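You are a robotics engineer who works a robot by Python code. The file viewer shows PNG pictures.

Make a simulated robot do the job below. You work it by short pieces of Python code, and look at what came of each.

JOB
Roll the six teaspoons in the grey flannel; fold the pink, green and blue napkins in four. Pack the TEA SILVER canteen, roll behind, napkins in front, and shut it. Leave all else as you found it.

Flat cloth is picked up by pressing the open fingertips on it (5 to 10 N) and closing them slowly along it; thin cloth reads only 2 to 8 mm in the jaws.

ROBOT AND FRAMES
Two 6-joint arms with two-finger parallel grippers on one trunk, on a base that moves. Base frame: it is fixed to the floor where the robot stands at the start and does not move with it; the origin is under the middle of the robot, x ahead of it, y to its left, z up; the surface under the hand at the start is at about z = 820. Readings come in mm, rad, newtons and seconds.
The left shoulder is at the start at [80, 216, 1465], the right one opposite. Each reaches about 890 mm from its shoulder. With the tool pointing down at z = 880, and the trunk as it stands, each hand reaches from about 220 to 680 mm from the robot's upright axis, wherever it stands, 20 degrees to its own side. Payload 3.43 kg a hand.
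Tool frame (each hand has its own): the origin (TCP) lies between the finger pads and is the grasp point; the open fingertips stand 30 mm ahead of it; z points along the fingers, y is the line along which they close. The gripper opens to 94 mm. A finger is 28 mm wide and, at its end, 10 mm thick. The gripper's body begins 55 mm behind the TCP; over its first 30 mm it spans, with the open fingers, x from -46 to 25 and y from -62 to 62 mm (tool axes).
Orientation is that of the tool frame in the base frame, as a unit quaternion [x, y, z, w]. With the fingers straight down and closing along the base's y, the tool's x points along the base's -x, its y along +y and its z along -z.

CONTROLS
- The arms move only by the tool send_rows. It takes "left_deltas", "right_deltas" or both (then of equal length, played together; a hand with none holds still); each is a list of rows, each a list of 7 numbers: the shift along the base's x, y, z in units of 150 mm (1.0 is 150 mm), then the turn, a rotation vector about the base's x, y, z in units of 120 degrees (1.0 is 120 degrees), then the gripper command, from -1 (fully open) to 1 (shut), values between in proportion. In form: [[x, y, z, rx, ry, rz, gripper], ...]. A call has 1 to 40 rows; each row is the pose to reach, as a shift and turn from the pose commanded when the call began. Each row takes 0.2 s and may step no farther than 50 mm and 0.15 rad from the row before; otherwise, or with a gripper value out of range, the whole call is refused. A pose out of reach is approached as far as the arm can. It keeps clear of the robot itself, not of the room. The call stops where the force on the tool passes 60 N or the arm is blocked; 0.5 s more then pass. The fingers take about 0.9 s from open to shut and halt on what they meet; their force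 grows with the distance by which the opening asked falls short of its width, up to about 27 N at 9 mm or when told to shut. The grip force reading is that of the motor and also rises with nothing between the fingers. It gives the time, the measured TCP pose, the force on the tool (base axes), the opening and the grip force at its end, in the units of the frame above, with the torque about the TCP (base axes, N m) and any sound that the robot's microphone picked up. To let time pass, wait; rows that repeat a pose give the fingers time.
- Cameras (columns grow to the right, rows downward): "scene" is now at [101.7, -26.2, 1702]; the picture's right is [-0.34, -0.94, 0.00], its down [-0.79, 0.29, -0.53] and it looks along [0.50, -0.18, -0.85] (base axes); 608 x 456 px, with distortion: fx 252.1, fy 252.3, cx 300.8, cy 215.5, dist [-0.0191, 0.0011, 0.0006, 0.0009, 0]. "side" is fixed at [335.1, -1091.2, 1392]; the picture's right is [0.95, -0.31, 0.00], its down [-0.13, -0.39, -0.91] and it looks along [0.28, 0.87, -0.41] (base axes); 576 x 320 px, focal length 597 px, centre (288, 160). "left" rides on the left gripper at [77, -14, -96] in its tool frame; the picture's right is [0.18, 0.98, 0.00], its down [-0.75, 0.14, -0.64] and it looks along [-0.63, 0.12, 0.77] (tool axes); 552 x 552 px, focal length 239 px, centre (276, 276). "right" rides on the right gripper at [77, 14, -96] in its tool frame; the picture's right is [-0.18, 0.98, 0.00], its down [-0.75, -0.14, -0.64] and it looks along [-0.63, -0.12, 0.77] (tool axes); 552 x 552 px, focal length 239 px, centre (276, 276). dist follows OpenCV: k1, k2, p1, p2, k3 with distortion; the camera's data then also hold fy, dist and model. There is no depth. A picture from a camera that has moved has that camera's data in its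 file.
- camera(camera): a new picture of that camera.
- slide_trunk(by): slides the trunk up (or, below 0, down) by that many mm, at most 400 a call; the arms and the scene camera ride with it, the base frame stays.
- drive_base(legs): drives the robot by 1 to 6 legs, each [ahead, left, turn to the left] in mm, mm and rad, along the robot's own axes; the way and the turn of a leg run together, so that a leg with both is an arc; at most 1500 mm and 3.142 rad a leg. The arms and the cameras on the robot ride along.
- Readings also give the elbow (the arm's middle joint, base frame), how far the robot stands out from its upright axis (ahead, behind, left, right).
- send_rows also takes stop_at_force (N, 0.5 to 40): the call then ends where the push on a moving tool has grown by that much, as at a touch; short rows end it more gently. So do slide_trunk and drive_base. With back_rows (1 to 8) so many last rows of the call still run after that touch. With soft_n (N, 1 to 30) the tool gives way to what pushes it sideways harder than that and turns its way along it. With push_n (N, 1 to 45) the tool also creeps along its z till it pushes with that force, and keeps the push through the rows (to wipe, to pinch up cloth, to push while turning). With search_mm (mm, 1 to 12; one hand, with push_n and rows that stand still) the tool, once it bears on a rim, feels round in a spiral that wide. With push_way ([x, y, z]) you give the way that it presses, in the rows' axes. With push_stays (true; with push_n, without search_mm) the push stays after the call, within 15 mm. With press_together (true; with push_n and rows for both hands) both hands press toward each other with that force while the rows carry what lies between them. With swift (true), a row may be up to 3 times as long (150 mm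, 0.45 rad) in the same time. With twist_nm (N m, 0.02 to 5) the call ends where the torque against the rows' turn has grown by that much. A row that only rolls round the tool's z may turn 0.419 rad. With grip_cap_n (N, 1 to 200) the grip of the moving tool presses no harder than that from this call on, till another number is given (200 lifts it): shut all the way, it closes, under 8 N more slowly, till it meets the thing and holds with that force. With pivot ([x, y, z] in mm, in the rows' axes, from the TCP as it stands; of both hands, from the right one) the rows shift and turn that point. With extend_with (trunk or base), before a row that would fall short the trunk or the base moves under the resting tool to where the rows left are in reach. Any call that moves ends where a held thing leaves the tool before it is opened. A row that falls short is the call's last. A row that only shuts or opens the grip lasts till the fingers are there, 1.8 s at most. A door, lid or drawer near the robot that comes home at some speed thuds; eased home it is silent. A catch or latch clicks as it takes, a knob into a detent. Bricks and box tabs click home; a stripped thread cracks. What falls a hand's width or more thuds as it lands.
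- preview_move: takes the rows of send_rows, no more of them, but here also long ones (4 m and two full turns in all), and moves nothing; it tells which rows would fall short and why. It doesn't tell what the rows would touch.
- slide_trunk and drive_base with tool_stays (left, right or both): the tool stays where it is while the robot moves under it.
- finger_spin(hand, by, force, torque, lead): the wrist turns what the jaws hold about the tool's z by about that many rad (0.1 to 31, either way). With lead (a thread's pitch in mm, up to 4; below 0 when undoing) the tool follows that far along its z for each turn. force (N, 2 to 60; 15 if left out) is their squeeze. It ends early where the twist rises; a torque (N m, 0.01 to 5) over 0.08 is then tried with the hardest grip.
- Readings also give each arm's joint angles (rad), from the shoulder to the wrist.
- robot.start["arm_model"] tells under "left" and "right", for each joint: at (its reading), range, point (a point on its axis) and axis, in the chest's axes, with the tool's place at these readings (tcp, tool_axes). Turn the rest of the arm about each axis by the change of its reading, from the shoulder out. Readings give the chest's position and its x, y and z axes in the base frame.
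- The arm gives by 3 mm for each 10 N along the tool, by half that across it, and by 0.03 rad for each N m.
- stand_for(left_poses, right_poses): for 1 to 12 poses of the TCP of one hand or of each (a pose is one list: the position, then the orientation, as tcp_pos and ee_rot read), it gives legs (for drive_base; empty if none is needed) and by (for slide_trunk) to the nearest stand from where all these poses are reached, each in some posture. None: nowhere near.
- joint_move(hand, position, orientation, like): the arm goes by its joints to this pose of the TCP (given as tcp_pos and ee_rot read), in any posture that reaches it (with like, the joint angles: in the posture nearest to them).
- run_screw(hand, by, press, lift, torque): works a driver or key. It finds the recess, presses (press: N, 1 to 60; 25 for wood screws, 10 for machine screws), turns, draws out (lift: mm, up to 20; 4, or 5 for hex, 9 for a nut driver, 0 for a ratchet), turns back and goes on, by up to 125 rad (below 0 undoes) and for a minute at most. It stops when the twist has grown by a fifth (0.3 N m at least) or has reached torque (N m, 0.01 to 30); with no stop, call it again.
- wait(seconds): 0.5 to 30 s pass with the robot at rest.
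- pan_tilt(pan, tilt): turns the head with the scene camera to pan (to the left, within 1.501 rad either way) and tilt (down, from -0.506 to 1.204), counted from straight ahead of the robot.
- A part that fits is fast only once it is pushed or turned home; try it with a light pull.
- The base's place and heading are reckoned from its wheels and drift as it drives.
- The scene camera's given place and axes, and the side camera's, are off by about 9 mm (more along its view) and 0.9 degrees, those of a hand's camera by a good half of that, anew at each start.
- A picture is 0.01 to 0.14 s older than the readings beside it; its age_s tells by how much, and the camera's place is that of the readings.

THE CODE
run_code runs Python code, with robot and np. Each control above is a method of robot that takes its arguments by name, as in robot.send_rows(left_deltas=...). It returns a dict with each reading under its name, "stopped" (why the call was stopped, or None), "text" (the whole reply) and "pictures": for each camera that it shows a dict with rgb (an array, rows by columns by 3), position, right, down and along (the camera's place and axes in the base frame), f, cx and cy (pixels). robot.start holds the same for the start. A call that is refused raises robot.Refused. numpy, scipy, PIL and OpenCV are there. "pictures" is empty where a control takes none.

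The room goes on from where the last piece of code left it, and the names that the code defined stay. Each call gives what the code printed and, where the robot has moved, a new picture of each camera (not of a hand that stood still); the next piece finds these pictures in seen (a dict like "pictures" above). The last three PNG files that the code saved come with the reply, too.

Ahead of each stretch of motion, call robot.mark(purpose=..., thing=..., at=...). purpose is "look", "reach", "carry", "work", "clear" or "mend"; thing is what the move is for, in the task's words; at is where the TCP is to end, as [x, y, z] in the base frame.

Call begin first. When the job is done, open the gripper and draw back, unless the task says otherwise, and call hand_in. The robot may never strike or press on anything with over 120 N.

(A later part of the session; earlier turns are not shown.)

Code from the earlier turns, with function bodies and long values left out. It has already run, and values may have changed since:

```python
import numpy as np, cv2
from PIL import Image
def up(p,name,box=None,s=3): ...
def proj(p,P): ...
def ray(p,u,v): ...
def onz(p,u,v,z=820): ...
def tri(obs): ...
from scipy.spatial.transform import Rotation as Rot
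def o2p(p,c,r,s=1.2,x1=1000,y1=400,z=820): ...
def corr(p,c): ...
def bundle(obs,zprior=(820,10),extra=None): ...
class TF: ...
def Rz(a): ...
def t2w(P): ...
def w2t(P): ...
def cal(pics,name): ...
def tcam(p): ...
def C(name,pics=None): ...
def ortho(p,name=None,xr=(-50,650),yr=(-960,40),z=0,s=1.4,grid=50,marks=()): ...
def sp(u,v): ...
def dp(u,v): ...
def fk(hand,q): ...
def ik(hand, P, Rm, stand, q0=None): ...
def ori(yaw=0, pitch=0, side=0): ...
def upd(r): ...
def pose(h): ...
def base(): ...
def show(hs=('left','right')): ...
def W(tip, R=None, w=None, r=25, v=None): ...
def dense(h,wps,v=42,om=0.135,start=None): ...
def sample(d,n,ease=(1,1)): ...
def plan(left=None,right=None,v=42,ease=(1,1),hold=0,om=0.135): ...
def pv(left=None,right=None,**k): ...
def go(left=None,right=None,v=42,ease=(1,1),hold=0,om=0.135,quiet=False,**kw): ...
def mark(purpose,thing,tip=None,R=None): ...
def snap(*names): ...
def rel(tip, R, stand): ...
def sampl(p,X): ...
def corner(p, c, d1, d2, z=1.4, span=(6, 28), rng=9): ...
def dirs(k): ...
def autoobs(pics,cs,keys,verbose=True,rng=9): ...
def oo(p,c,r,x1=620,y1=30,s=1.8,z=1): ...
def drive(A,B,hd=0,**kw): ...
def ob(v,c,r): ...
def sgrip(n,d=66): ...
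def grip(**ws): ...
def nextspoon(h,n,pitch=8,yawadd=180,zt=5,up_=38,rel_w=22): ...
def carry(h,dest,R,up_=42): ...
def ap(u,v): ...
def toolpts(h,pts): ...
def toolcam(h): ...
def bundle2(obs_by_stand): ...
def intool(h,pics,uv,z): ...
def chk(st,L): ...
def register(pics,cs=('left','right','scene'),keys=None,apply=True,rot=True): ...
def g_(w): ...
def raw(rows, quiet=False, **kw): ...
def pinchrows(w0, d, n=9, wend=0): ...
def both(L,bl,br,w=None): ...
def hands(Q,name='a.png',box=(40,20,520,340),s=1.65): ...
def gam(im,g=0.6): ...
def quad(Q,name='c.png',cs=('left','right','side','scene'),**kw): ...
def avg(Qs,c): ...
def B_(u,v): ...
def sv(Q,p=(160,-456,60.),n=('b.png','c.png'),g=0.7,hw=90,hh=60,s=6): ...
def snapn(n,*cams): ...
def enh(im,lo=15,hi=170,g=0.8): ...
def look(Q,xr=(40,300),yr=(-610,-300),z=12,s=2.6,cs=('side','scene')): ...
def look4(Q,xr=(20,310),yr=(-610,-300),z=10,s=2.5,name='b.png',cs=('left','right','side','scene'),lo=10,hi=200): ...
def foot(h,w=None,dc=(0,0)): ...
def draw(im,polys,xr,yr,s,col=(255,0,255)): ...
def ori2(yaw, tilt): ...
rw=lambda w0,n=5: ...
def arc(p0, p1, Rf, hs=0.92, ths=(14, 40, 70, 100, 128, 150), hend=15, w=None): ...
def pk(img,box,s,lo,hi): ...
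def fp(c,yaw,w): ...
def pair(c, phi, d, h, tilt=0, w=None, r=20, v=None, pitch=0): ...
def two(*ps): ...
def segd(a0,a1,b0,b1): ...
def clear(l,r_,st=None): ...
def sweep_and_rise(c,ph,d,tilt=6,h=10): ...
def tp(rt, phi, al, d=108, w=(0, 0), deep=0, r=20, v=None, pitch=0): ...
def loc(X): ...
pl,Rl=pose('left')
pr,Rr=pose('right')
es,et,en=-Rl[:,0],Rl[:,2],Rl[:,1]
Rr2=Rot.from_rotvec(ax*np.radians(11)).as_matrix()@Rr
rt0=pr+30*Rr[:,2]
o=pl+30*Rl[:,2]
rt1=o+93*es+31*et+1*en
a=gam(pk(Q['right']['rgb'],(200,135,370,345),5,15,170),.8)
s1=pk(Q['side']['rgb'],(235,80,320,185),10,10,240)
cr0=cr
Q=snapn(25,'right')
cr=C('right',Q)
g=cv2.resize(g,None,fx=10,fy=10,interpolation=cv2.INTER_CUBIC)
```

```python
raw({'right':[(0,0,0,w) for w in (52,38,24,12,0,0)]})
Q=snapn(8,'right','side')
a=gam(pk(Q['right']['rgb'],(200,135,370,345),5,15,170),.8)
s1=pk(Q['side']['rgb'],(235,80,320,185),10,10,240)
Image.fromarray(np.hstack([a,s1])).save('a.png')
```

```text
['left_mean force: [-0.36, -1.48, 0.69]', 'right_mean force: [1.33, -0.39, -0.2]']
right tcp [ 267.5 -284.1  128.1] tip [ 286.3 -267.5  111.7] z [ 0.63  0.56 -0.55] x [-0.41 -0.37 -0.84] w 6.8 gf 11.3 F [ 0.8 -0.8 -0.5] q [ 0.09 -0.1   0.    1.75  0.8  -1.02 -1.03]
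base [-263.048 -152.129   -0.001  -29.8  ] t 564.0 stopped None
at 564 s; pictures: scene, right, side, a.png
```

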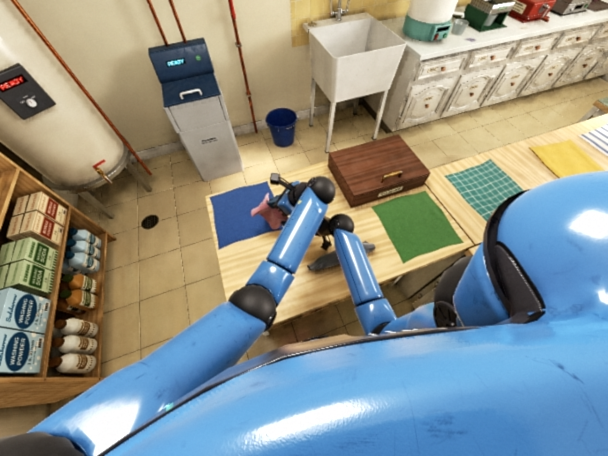

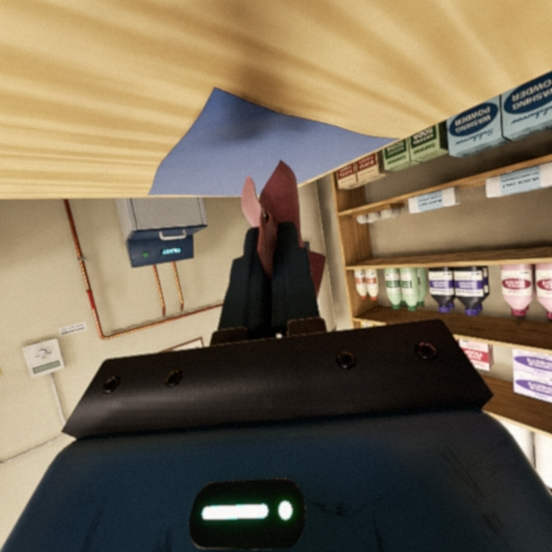

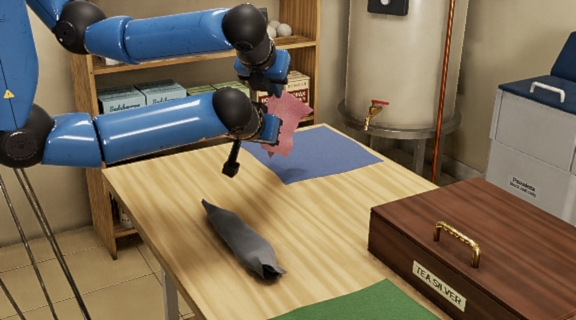

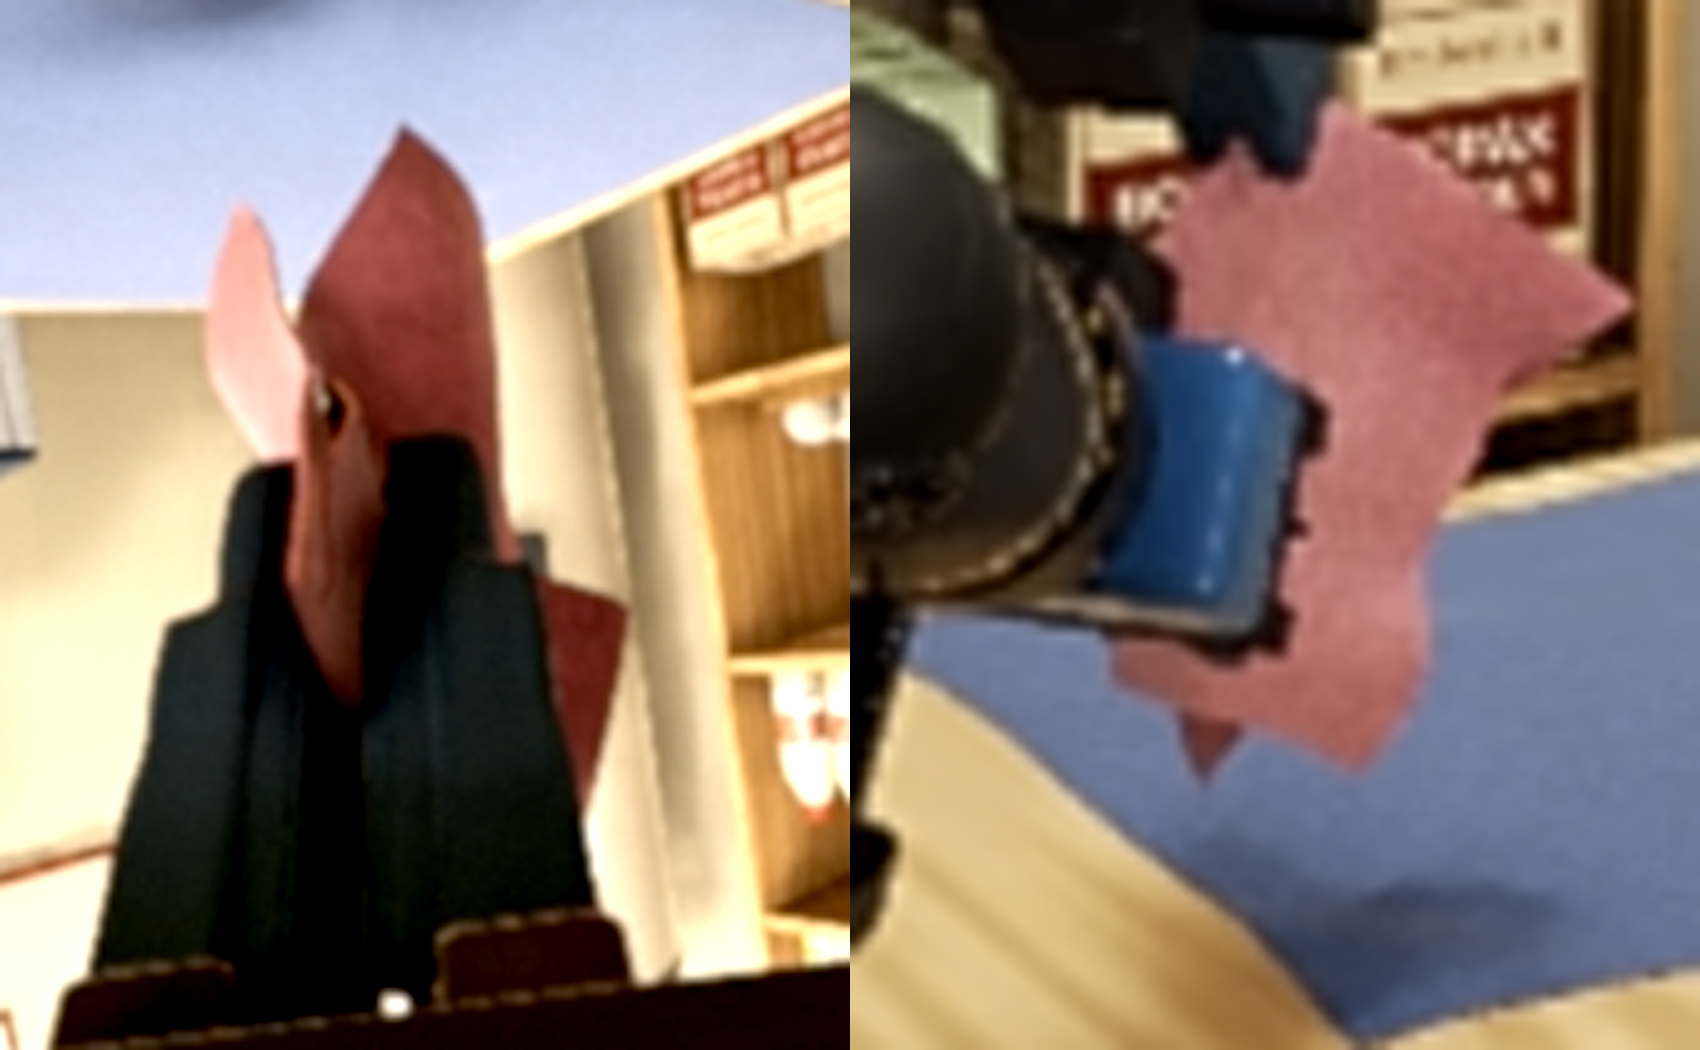

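```python
def gp(c,phi,h,al=0,pitch=0,s=98,t=4,lean=5,w=(0,0),r=20,v=None):
    # pair about mid point c at height h; right hand at (s,t) in the left hand's frame, leaning outward
    P=Rz(-np.radians(phi))@Rot.from_rotvec([np.radians(al),0,0]).as_matrix()@Rot.from_rotvec([0,-np.radians(pitch),0]).as_matrix()
    d=P@np.array([0,-s,-t]);m=np.array([*c,h],float)
    return W(m-d/2,P@ori(-90),w[0],r=r,v=v),W(m+d/2,P@ori(90,0,lean),w[1],r=r,v=v)
m0=(o+rt1)/2;print(m0)
ps=[]
for k in (.25,.5,.75,1):
    c=m0[:2]+(np.array([348,-338])-m0[:2])*k
    ang=np.radians(18.4+(2.3-18.4)*k)
    ps.append(gp(c,48*(1-k),m0[2]+(122-m0[2])*k,al=46*(1-k)-2*k,pitch=18*k,s=98*np.cos(ang),t=98*np.sin(ang),lean=11-6*k))
print([clear(*p) for p in ps])
L,R=two(*ps);pv(L,R,v=18,om=.1)
```

```text
[ 301.492 -253.599  155.344]
[(114, (0, array([ 1.  , -1.7 , -1.54])), (0, array([ 1.72, -1.33, -1.08]))), (112, (0, array([ 0.94, -1.64, -1.36])), (0, array([ 1.67, -1.53, -1.22]))), (109, (0, array([ 0.95, -1.54, -1.15])), (0, array([ 1.61, -1.61, -1.42]))), (107, (0, array([ 1.  , -1.39, -0.91])), (0, array([ 1.57, -1.58, -1.65])))]
14 rows: every row is in reach
at 564 s; pictures: scene, side
```

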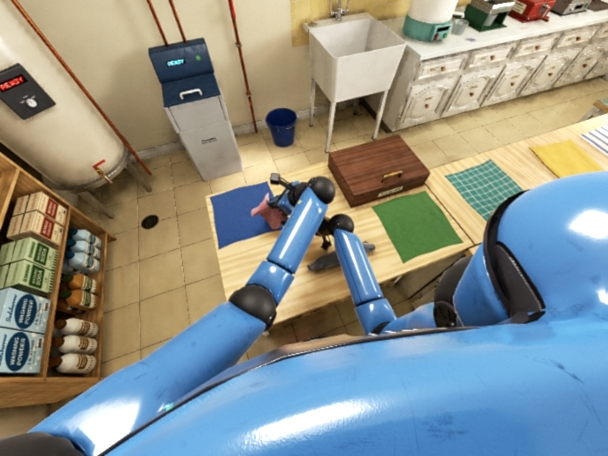

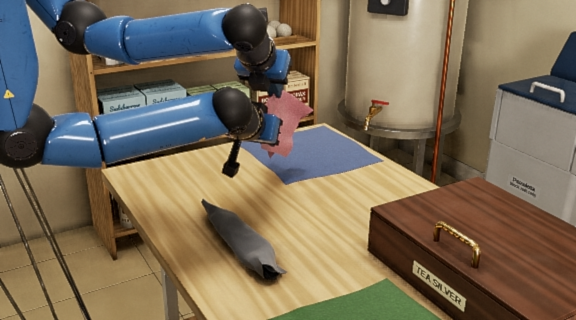

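```python
l0,r0=gp(m0[:2],48,m0[2],al=46,s=93,t=31,lean=11);print((l0['tip']-o).round(1),(r0['tip']-rt1).round(1),np.degrees(Rot.from_matrix(r0['R'].T@Rr2).magnitude()))
mark('carry','pink napkin',R[-1]['tip'],R[-1]['R'])
go(L,R,v=18,om=.1)
Q=snapn(4,'left','right','side','scene')
hands(Q,'a.png',box=(150,100,400,340),s=3.4)
up(gam(Q['side']['rgb'],.8),'b.png',(220,80,380,230),6)
```

```text
[ 0.2  0.  -0.1] [-0.2 -0.   0.1] 0.37582057505501043
["left joints allow a turn about the tool's z of: [2.094, -2.618]", "right joints allow a turn about the tool's z of: [2.618, -1.222]"]
left tcp [ 338.6 -288.7  151.4] tip [ 347.8 -289.9  122.9] z [ 0.31 -0.04 -0.95] x [ 0.    1.   -0.04] w 3.1 gf 27.2 F [-0.8 -2.7  2.1] q [-0.64  0.65  0.    1.02 -0.16 -1.4  -0.92]
right tcp [ 339.8 -388.6  149.8] tip [ 348.9 -387.1  121.3] z [ 0.3   0.05 -0.95] x [ 0.03 -1.   -0.04] w 6.8 gf 11.1 F [1.8 3.8 0.1] q [ 0.06  0.31  0.    1.58  0.07 -1.58 -1.65]
base [-263.048 -152.129   -0.001  -29.8  ] t 567.3 stopped None
at 568 s; pictures: scene, right, left, side, a.png, b.png
```

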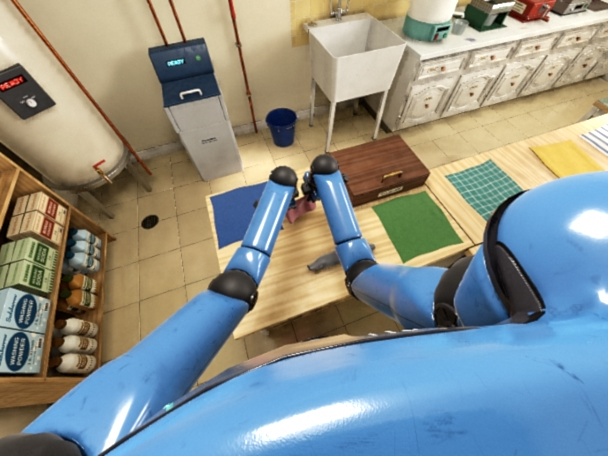

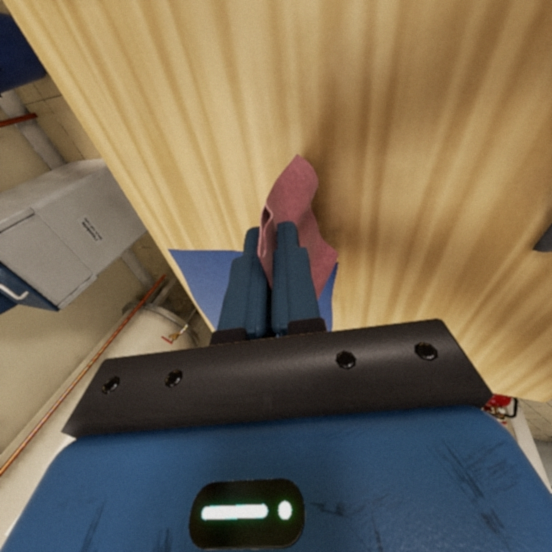

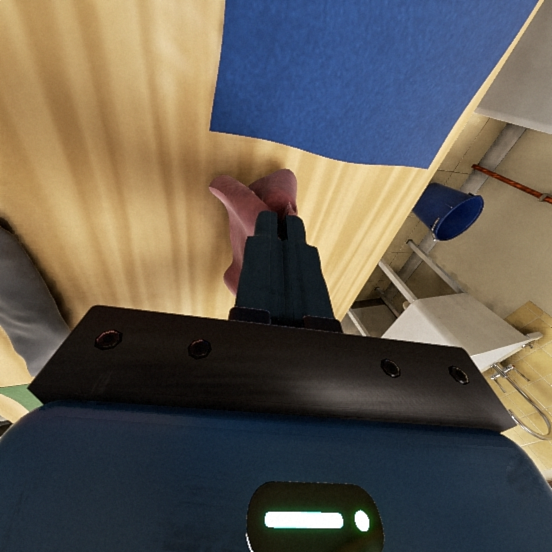

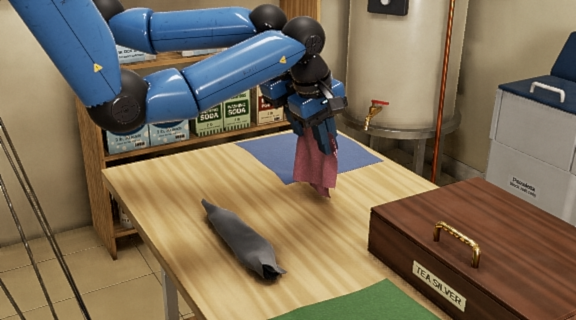

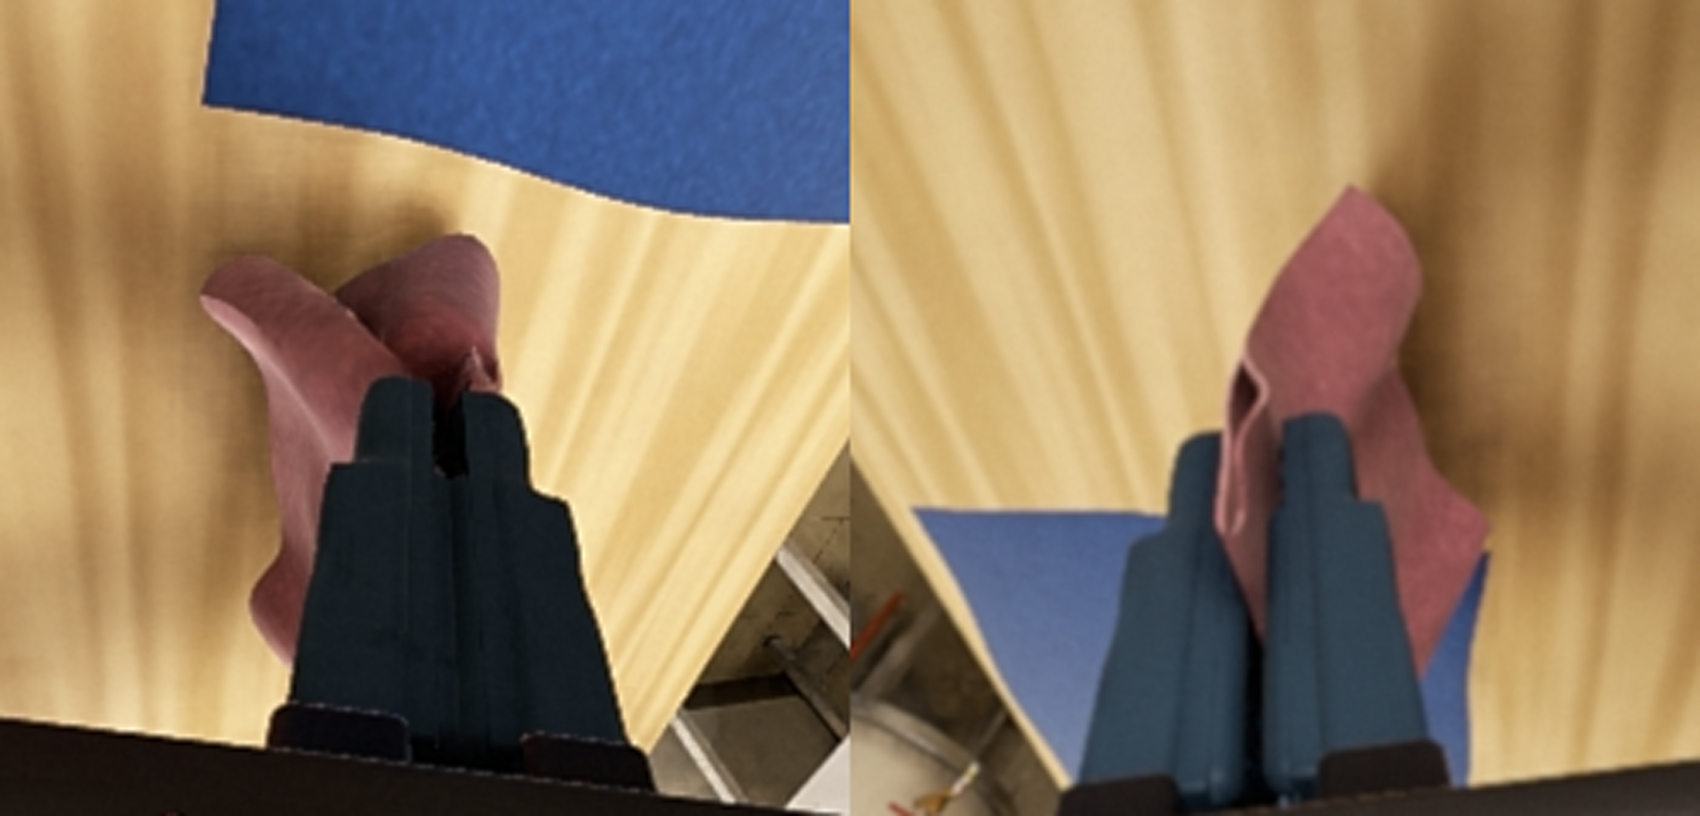

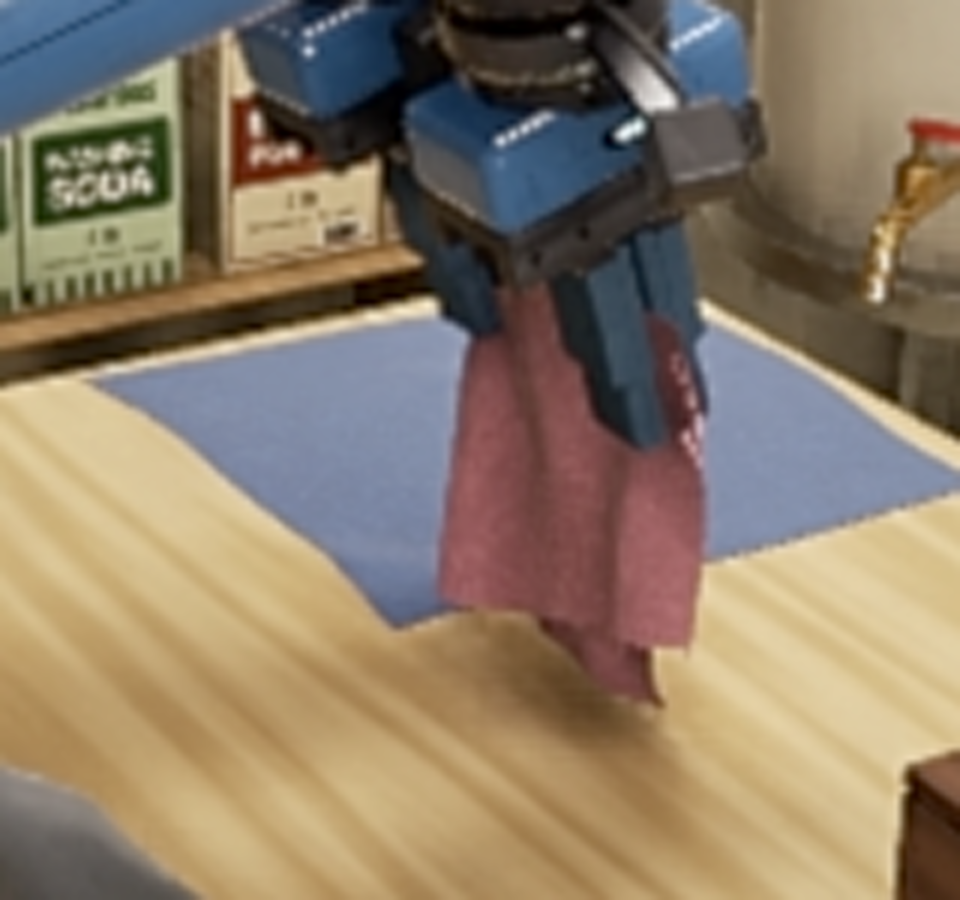

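```python
Q=snapn(8,'left','right','side','scene')
cs,cr,cl,cc=[C(c,Q) for c in ('side','right','left','scene')]
print(tri([(cs,335,188.7),(cr,297.6,154.4)]))
print(tri([(cs,330.3,197.7),(cr,297.6,154.4)]))
print('near fold',tri([(cs,293.5,179.5),(cr,338.5,254.5),(cl,209,186.5)]))
for h in (0,10,20,30,40):
    X=onz(cs,330.3,197.7,h);print(h,X.round(),proj(cr,X).round(),proj(cl,X).round(),proj(cc,X).round(1))
s1=pk(Q['side']['rgb'],(285,130,350,210),12,10,220)
s2=pk(Q['scene']['rgb'],(275,180,335,235),14,10,220)
Image.fromarray(np.hstack([s1,np.vstack([s2,np.zeros((s1.shape[0]-s2.shape[0],s2.shape[1],3),np.uint8)])])).save('b.png')
Image.fromarray(gam(pk(Q['right']['rgb'],(235,140,350,310),6,15,190),.9)).save('a.png')
```

```text
(array([ 345.866, -416.786,   54.105]), [array([0.2, 0. ]), array([0.5, 0.3])])
(array([ 348.643, -406.487,   29.099]), [array([2.5, 0. ]), array([5.2, 3.1])])
near fold (array([ 319.832, -304.913,   30.371]), [array([-0.2,  0.7]), array([-0.6,  1.4]), array([0.3, 1.1])])
0 [ 376. -359.    0.] [287. 196.] [256. 224.] [300.5 212.5]
10 [ 365. -375.   10.] [293. 186.] [247. 240.] [304.9 212.1]
20 [ 354. -390.   20.] [300. 174.] [238. 256.] [309.4 211.8]
30 [ 343. -405.   30.] [309. 159.] [229. 272.] [314.1 211.4]
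40 [ 332. -421.   40.] [320. 140.] [220. 288.] [318.8 211. ]
at 568 s; pictures: b.png, a.png
```

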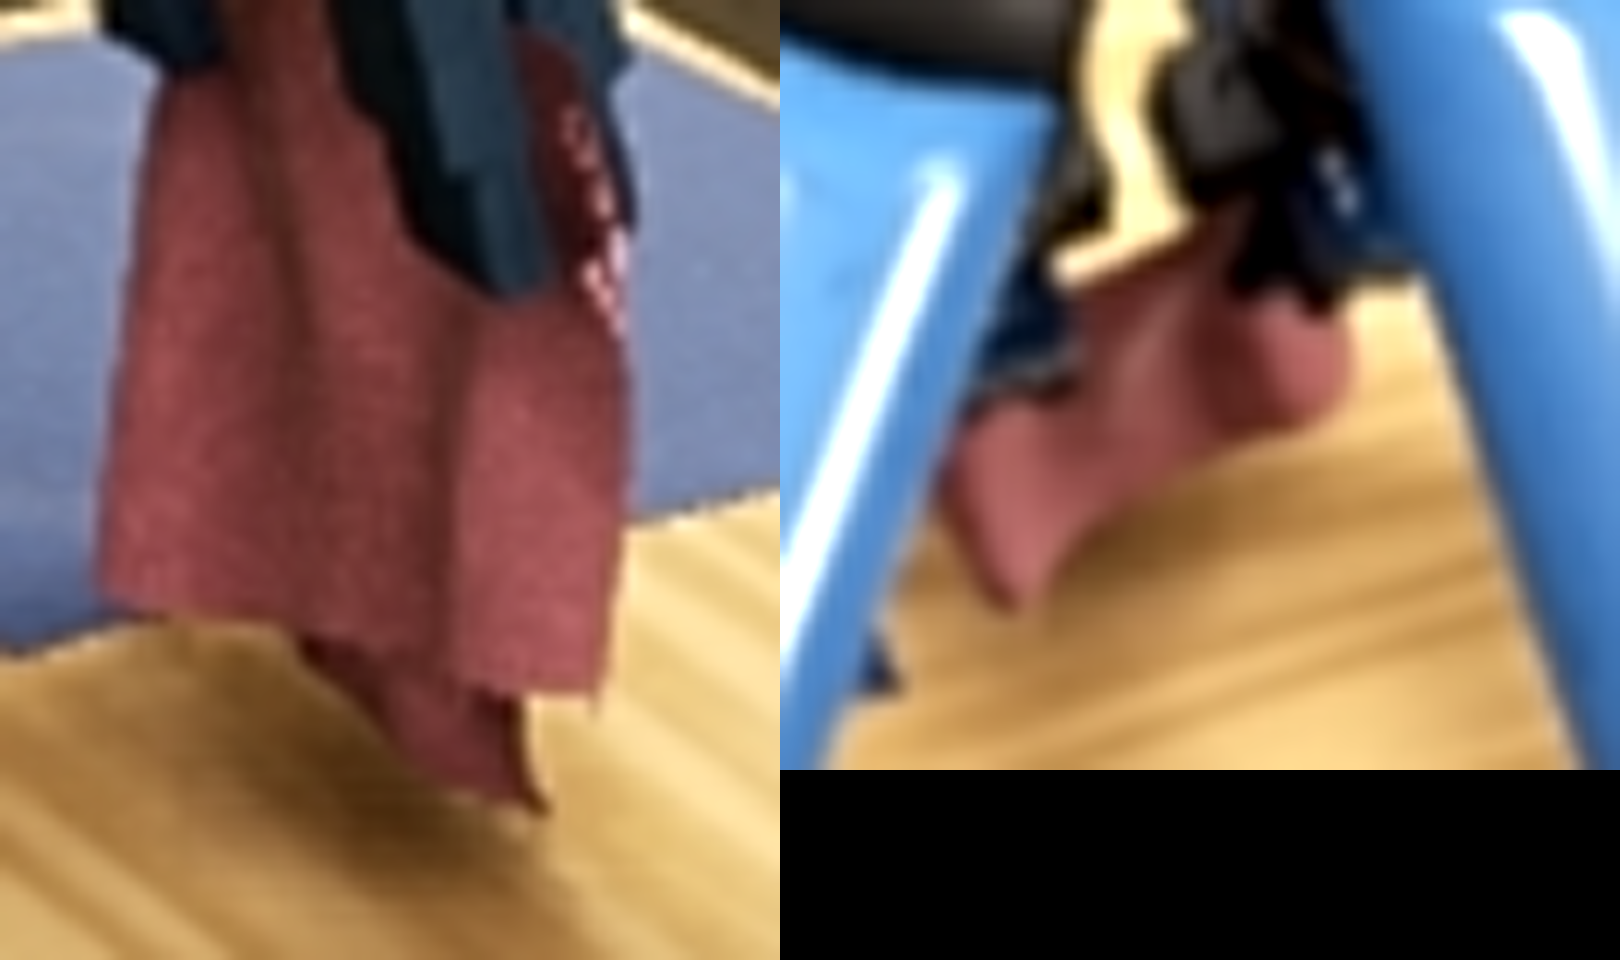

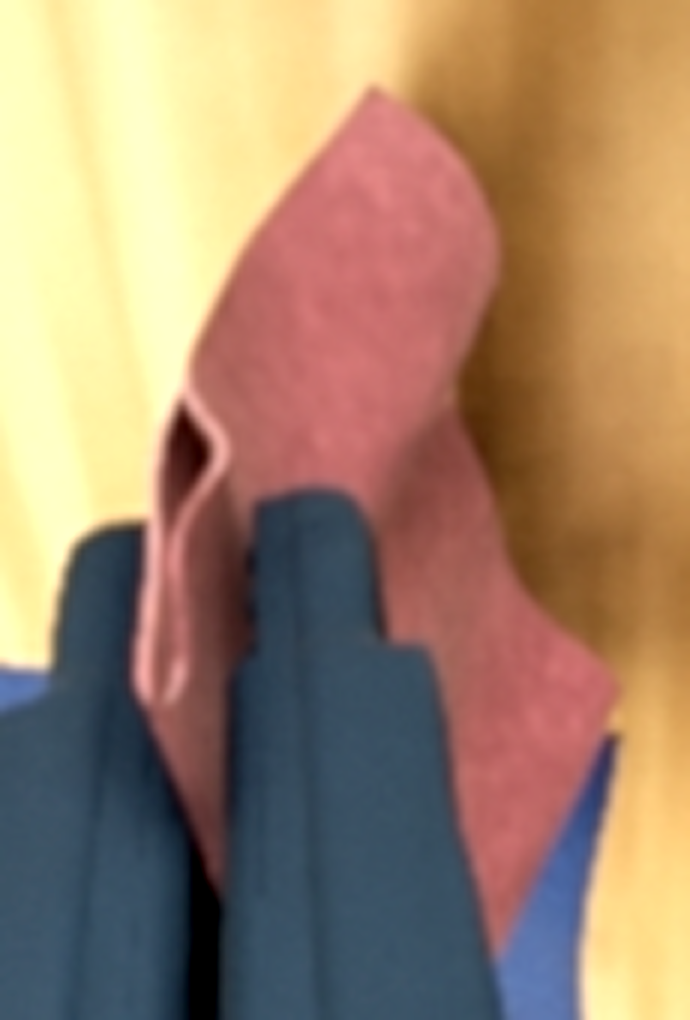

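```python
for c,phi,al in (((335,-325),35,44),((330,-320),30,44),((325,-310),25,44),((330,-320),40,48)):
    l,r=gp(c,phi,152,al=al,s=95,t=24,lean=10)
    print(c,phi,al,clear(l,r))
    for pt in (-15,-28):
        P=Rot.from_rotvec(-l['R'][:,0]*np.radians(pt)).as_matrix()
        R_=P@r['R'];print('    ',pt,(R_[:,2]@l['R'][:,1]).round(2),clear(l,W(r['tip'],R_)))
print(pose('left')[1][:,1])
```

```text
(335, -325) 35 44 (115, (20, array([0.22, 1.48, 1.91])), (0, array([ 1.47, -1.39, -1.34])))
     -15 -0.25 (119, (20, array([0.22, 1.48, 1.91])), (0, array([ 1.2 , -1.6 , -1.39])))
     -28 -0.46 (127, (20, array([0.22, 1.48, 1.91])), (0, array([ 0.83, -1.73, -1.49])))
(330, -320) 30 44 (115, (23, array([0.22, 1.53, 1.97])), (0, array([ 1.43, -1.45, -1.41])))
     -15 -0.25 (119, (23, array([0.22, 1.53, 1.97])), (0, array([ 1.13, -1.66, -1.45])))
     -28 -0.46 (122, (23, array([0.22, 1.53, 1.97])), (0, array([ 0.72, -1.76, -1.57])))
(325, -310) 25 44 (115, (23, array([ 0.22, -1.58, -1.11])), (0, array([ 1.38, -1.5 , -1.46])))
     -15 -0.25 (119, (23, array([ 0.22, -1.58, -1.11])), (0, array([ 1.07, -1.7 , -1.51])))
     -28 -0.46 (111, (23, array([ 0.22, -1.58, -1.11])), (0, array([ 0.61, -1.78, -1.65])))
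(330, -320) 40 48 (115, (12, array([0.22, 1.48, 1.89])), (0, array([ 1.52, -1.28, -1.33])))
     -15 -0.25 (119, (12, array([0.22, 1.48, 1.89])), (0, array([ 1.27, -1.52, -1.37])))
     -28 -0.46 (127, (12, array([0.22, 1.48, 1.89])), (0, array([ 0.95, -1.68, -1.46])))
[0.951 0.008 0.309]
at 568 s; pictures: none, as the robot has not moved
```

```python
c0=np.array([348,-338.]);c1=np.array([300,-262.])
ps=[]
for k in (.25,.5,.75,1):
    ang=np.radians(2.3+(17-2.3)*k)
    ps.append(gp(c0+(c1-c0)*k,46*k,122+(153-122)*k,al=-2+50*k,pitch=18*(1-k),s=98*np.cos(ang),t=98*np.sin(ang),lean=5+6*k))
print([clear(*p)[0] for p in ps]);L,R=two(*ps);r=pv(L,R,v=20,om=.12)
assert 'every row' in r['text']
mark('mend','pink napkin',R[-1]['tip'],R[-1]['R'])
go(L,R,v=20,om=.12)
grip(right=62)
pl,Rl=pose('left');o=pl+30*Rl[:,2];es,et,en=-Rl[:,0],Rl[:,2],Rl[:,1]
Q=snapn(5,'right','side');cr0=C('right',Q);cs=C('side',Q)
a=gam(pk(Q['right']['rgb'],(200,135,370,345),5,15,170),.8)
s1=pk(Q['side']['rgb'],(235,80,320,185),10,10,240)
Image.fromarray(np.hstack([a,s1])).save('a.png')
```

```text
[109, 112, 114, 117]
12 rows: every row is in reach
["left joints allow a turn about the tool's z of: [1.222, -2.443]", "right joints allow a turn about the tool's z of: [4.014, -1.745]"]
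left tcp [ 298.7 -262.6  216.9] tip [ 314.7 -246.8  197. ] z [ 0.53  0.52 -0.66] x [0.47 0.46 0.75] w 3.1 gf 27.0 F [-0.5 -2.   1.6] q [-0.86  0.65  0.    1.05 -0.85 -1.71 -1.62]
right tcp [ 265.7 -294.1  123.8] tip [ 284.3 -276.3  108.5] z [ 0.62  0.59 -0.51] x [-0.37 -0.36 -0.86] w 6.8 gf 10.8 F [ 1.2 -2.3 -1.5] q [ 0.14 -0.09  0.    1.71  0.9  -1.04 -1.15]
base [-263.048 -152.129   -0.002  -29.8  ] t 570.5 stopped None
['left_mean force: [-0.06, -2.09, 1.67]', 'right_mean force: [1.63, -1.66, -1.22]']
right tcp [ 265.3 -295.   123.6] tip [ 283.9 -277.2  108.2] z [ 0.62  0.59 -0.51] x [-0.37 -0.36 -0.86] w 62.1 gf 0.0 F [ 0.1 -2.4 -1.6] q [ 0.15 -0.09  0.    1.71  0.9  -1.05 -1.15]
base [-263.048 -152.129   -0.002  -29.8  ] t 571.6 stopped None
at 572 s; pictures: scene, right, left, side, a.png
```

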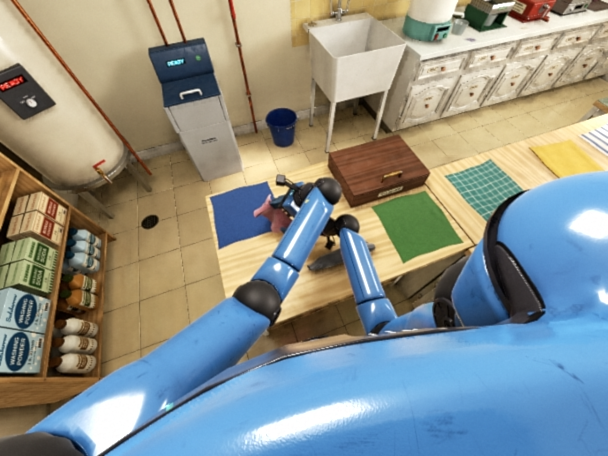

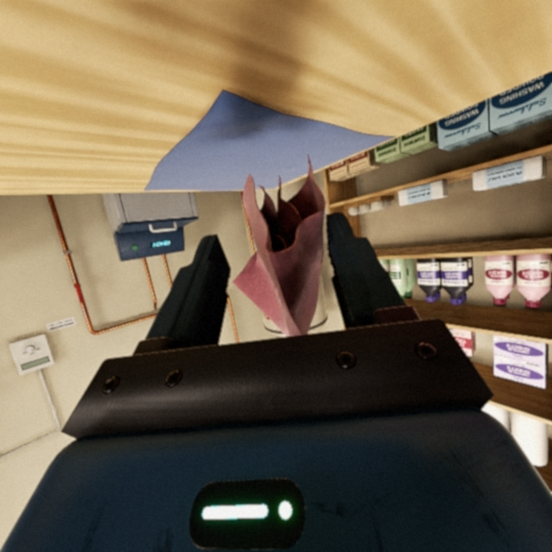

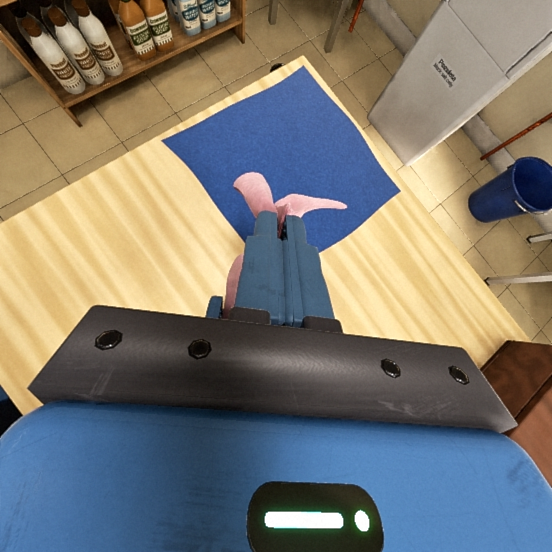

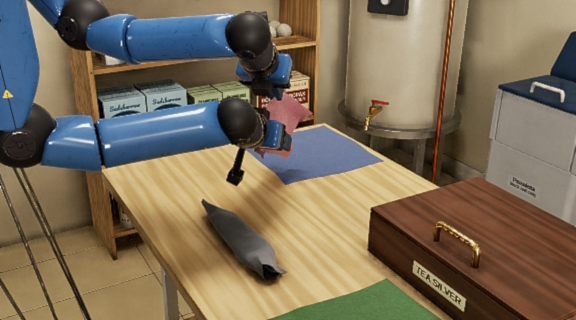

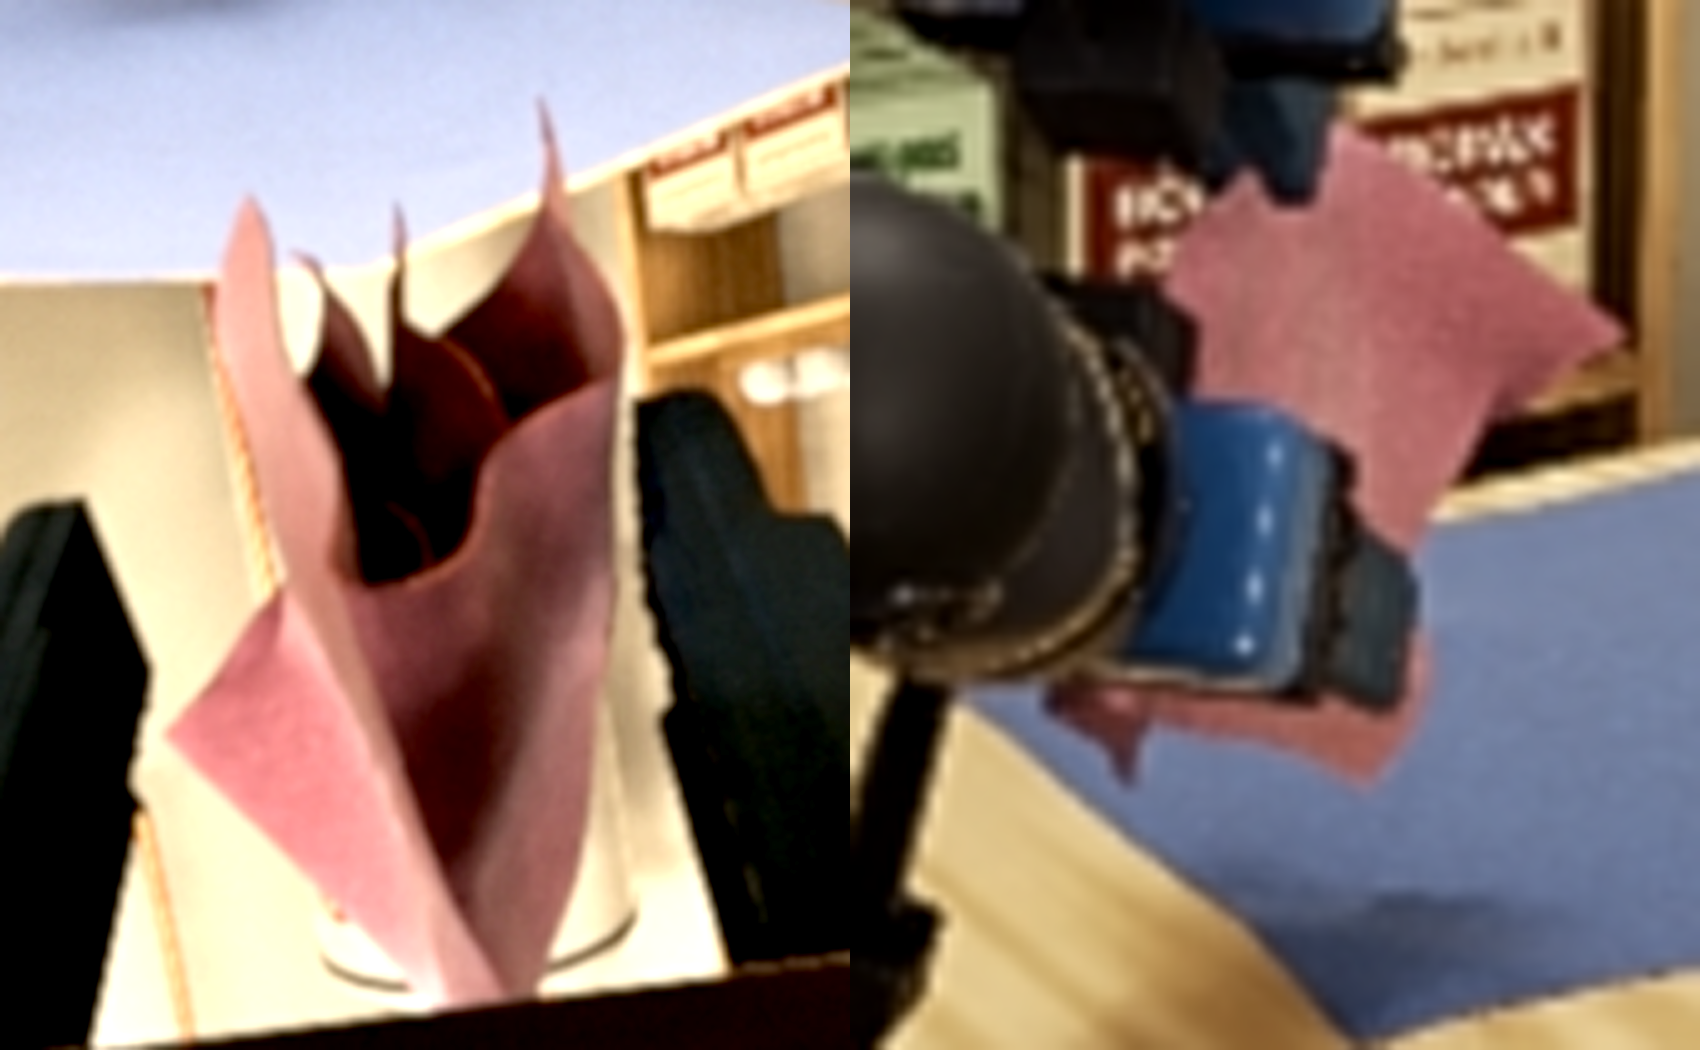

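```python
E=[(250,197),(275,260),(290,360),(305,390),(338,460),(350,530),(358,575),(375,587),(420,575),(460,555),(473,520),(480,470),(505,430),(550,405),(610,378),(618,350),(590,285),(563,215),(540,97)]
def onpl(cam,u,v,s0=125,k=.22):
    d=ray(cam,u,v);p=cam['position']-o;n=es+k*et
    return cam['position']+d*(s0-p@n)/(d@n)
for nm,ob in (('near corner',[(cs,235+(1130-850)/10,80+79),(cr0,308,154.4)]),('far corner',[(cs,235+(1370-850)/10,80+79),(cr0,250,174.4)]),('near fold',[(cs,235+(1043-850)/10,80+70.5),(cr0,323,209)])):
    X,e=tri(ob);print(nm,loc(X),e)
Pp=np.array([loc(onpl(cr0,200+x/5,135+y/5)) for x,y in E]);al_=np.r_[0,np.cumsum(np.linalg.norm(np.diff(Pp,axis=0),axis=1))]
for p_,a_ in zip(Pp,al_):print(p_,round(a_))
pr,Rr=pose('right');print('tip',loc(pr+30*Rr[:,2]))
Q=snapn(10,'right')
g=Q['right']['rgb'][165:265,235:335].astype(float)
g=cv2.resize(g,None,fx=9,fy=9,interpolation=cv2.INTER_CUBIC)
Image.fromarray((255*np.clip(g/70,0,1)**.7).astype(np.uint8)).save('a.png')
```

```text
near corner [108.8  97.6 -30.5] [array([0.4, 0.6]), array([1.4, 1.6])]
far corner [ 98.8 107.   18. ] [array([0.1, 0.2]), array([0.3, 0.5])]
near fold [114.3  23.5 -30.2] [array([0.5, 0.3]), array([2.2, 0.8])]
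[103.1  99.4  16.8] 0
[110.3  66.7  10.2] 34
[118.   31.6   5.8] 70
[120.   22.9   3.5] 80
[123.7   5.9  -0.6] 97
[126.6  -7.2  -2.1] 111
[128.2 -14.3  -3. ] 118
[128.6 -16.4  -4.4] 121
[128.5 -15.8  -8. ] 124
[128.  -13.8 -11.3] 128
[126.9  -8.8 -12.6] 134
[125.1  -0.6 -13.7] 142
[123.7   6.1 -16.5] 149
[122.9   9.5 -21. ] 155
[122.2  12.9 -27.2] 162
[120.8  18.9 -28.8] 169
[116.8  37.1 -28.5] 187
[111.3  62.1 -28.4] 213
[ 97.7 124.  -31.7] 276
tip [95.3 26.8  0.1]
at 572 s; pictures: a.png
```

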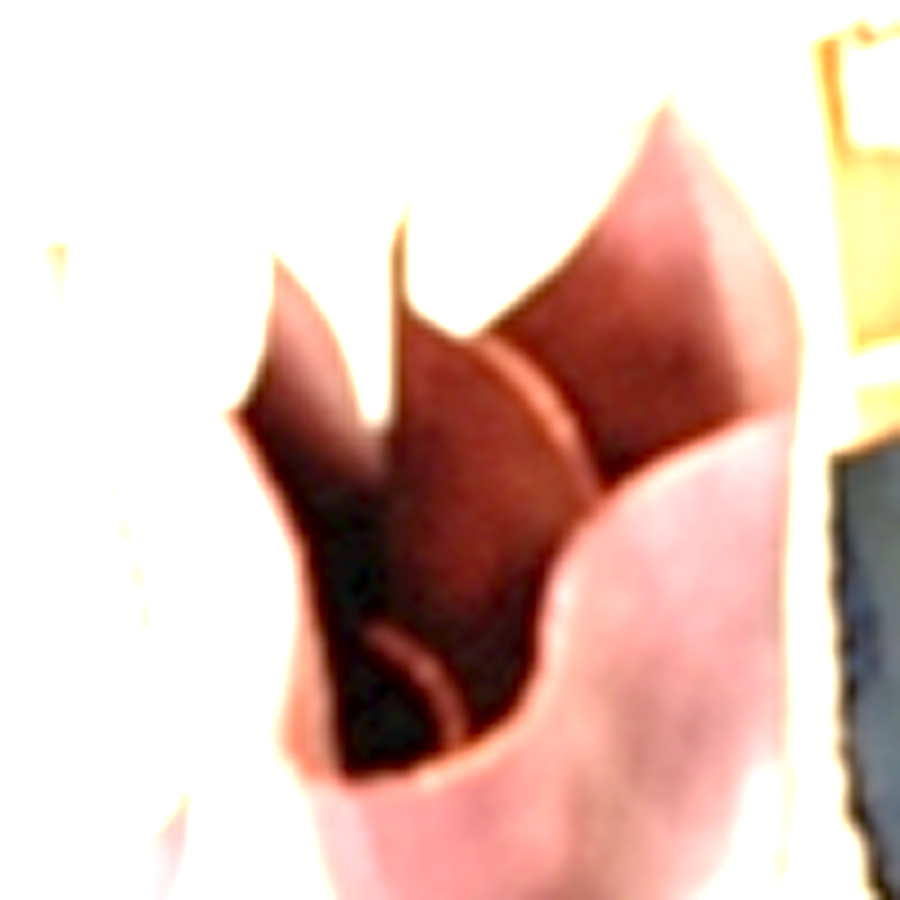

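```python
rt1=o+98*es+7*et-6*en
mark('mend','pink napkin',rt1,Rr)
go(None,[W(rt1,Rr,40)],v=7)
grip(right=0)
Q=snapn(6,'right','side')
a=gam(pk(Q['right']['rgb'],(200,135,370,345),5,15,170),.8)
s1=pk(Q['side']['rgb'],(235,80,320,185),10,10,240)
Image.fromarray(np.hstack([a,s1])).save('a.png')
```

```text
["right joints allow a turn about the tool's z of: [2.793, -1.745]"]
right tcp [ 250.  -301.4  135.2] tip [ 268.6 -283.6  119.8] z [ 0.62  0.59 -0.51] x [-0.37 -0.36 -0.86] w 39.0 gf 0.1 F [ 1.9 -2.4 -2.1] q [ 0.17 -0.13  0.    1.79  0.9  -1.09 -1.14]
base [-263.048 -152.129   -0.002  -29.8  ] t 573.9 stopped None
['left_mean force: [-0.07, -2.05, 1.72]', 'right_mean force: [2.28, -1.95, -2.27]']
right tcp [ 250.2 -301.5  134.9] tip [ 268.8 -283.7  119.5] z [ 0.62  0.59 -0.51] x [-0.37 -0.36 -0.86] w 6.2 gf 26.4 F [ 1.8 -2.3 -2.4] q [ 0.18 -0.13  0.    1.78  0.9  -1.09 -1.14]
base [-263.048 -152.129   -0.001  -29.8  ] t 574.7 stopped None
at 579 s; pictures: scene, right, side, a.png
```

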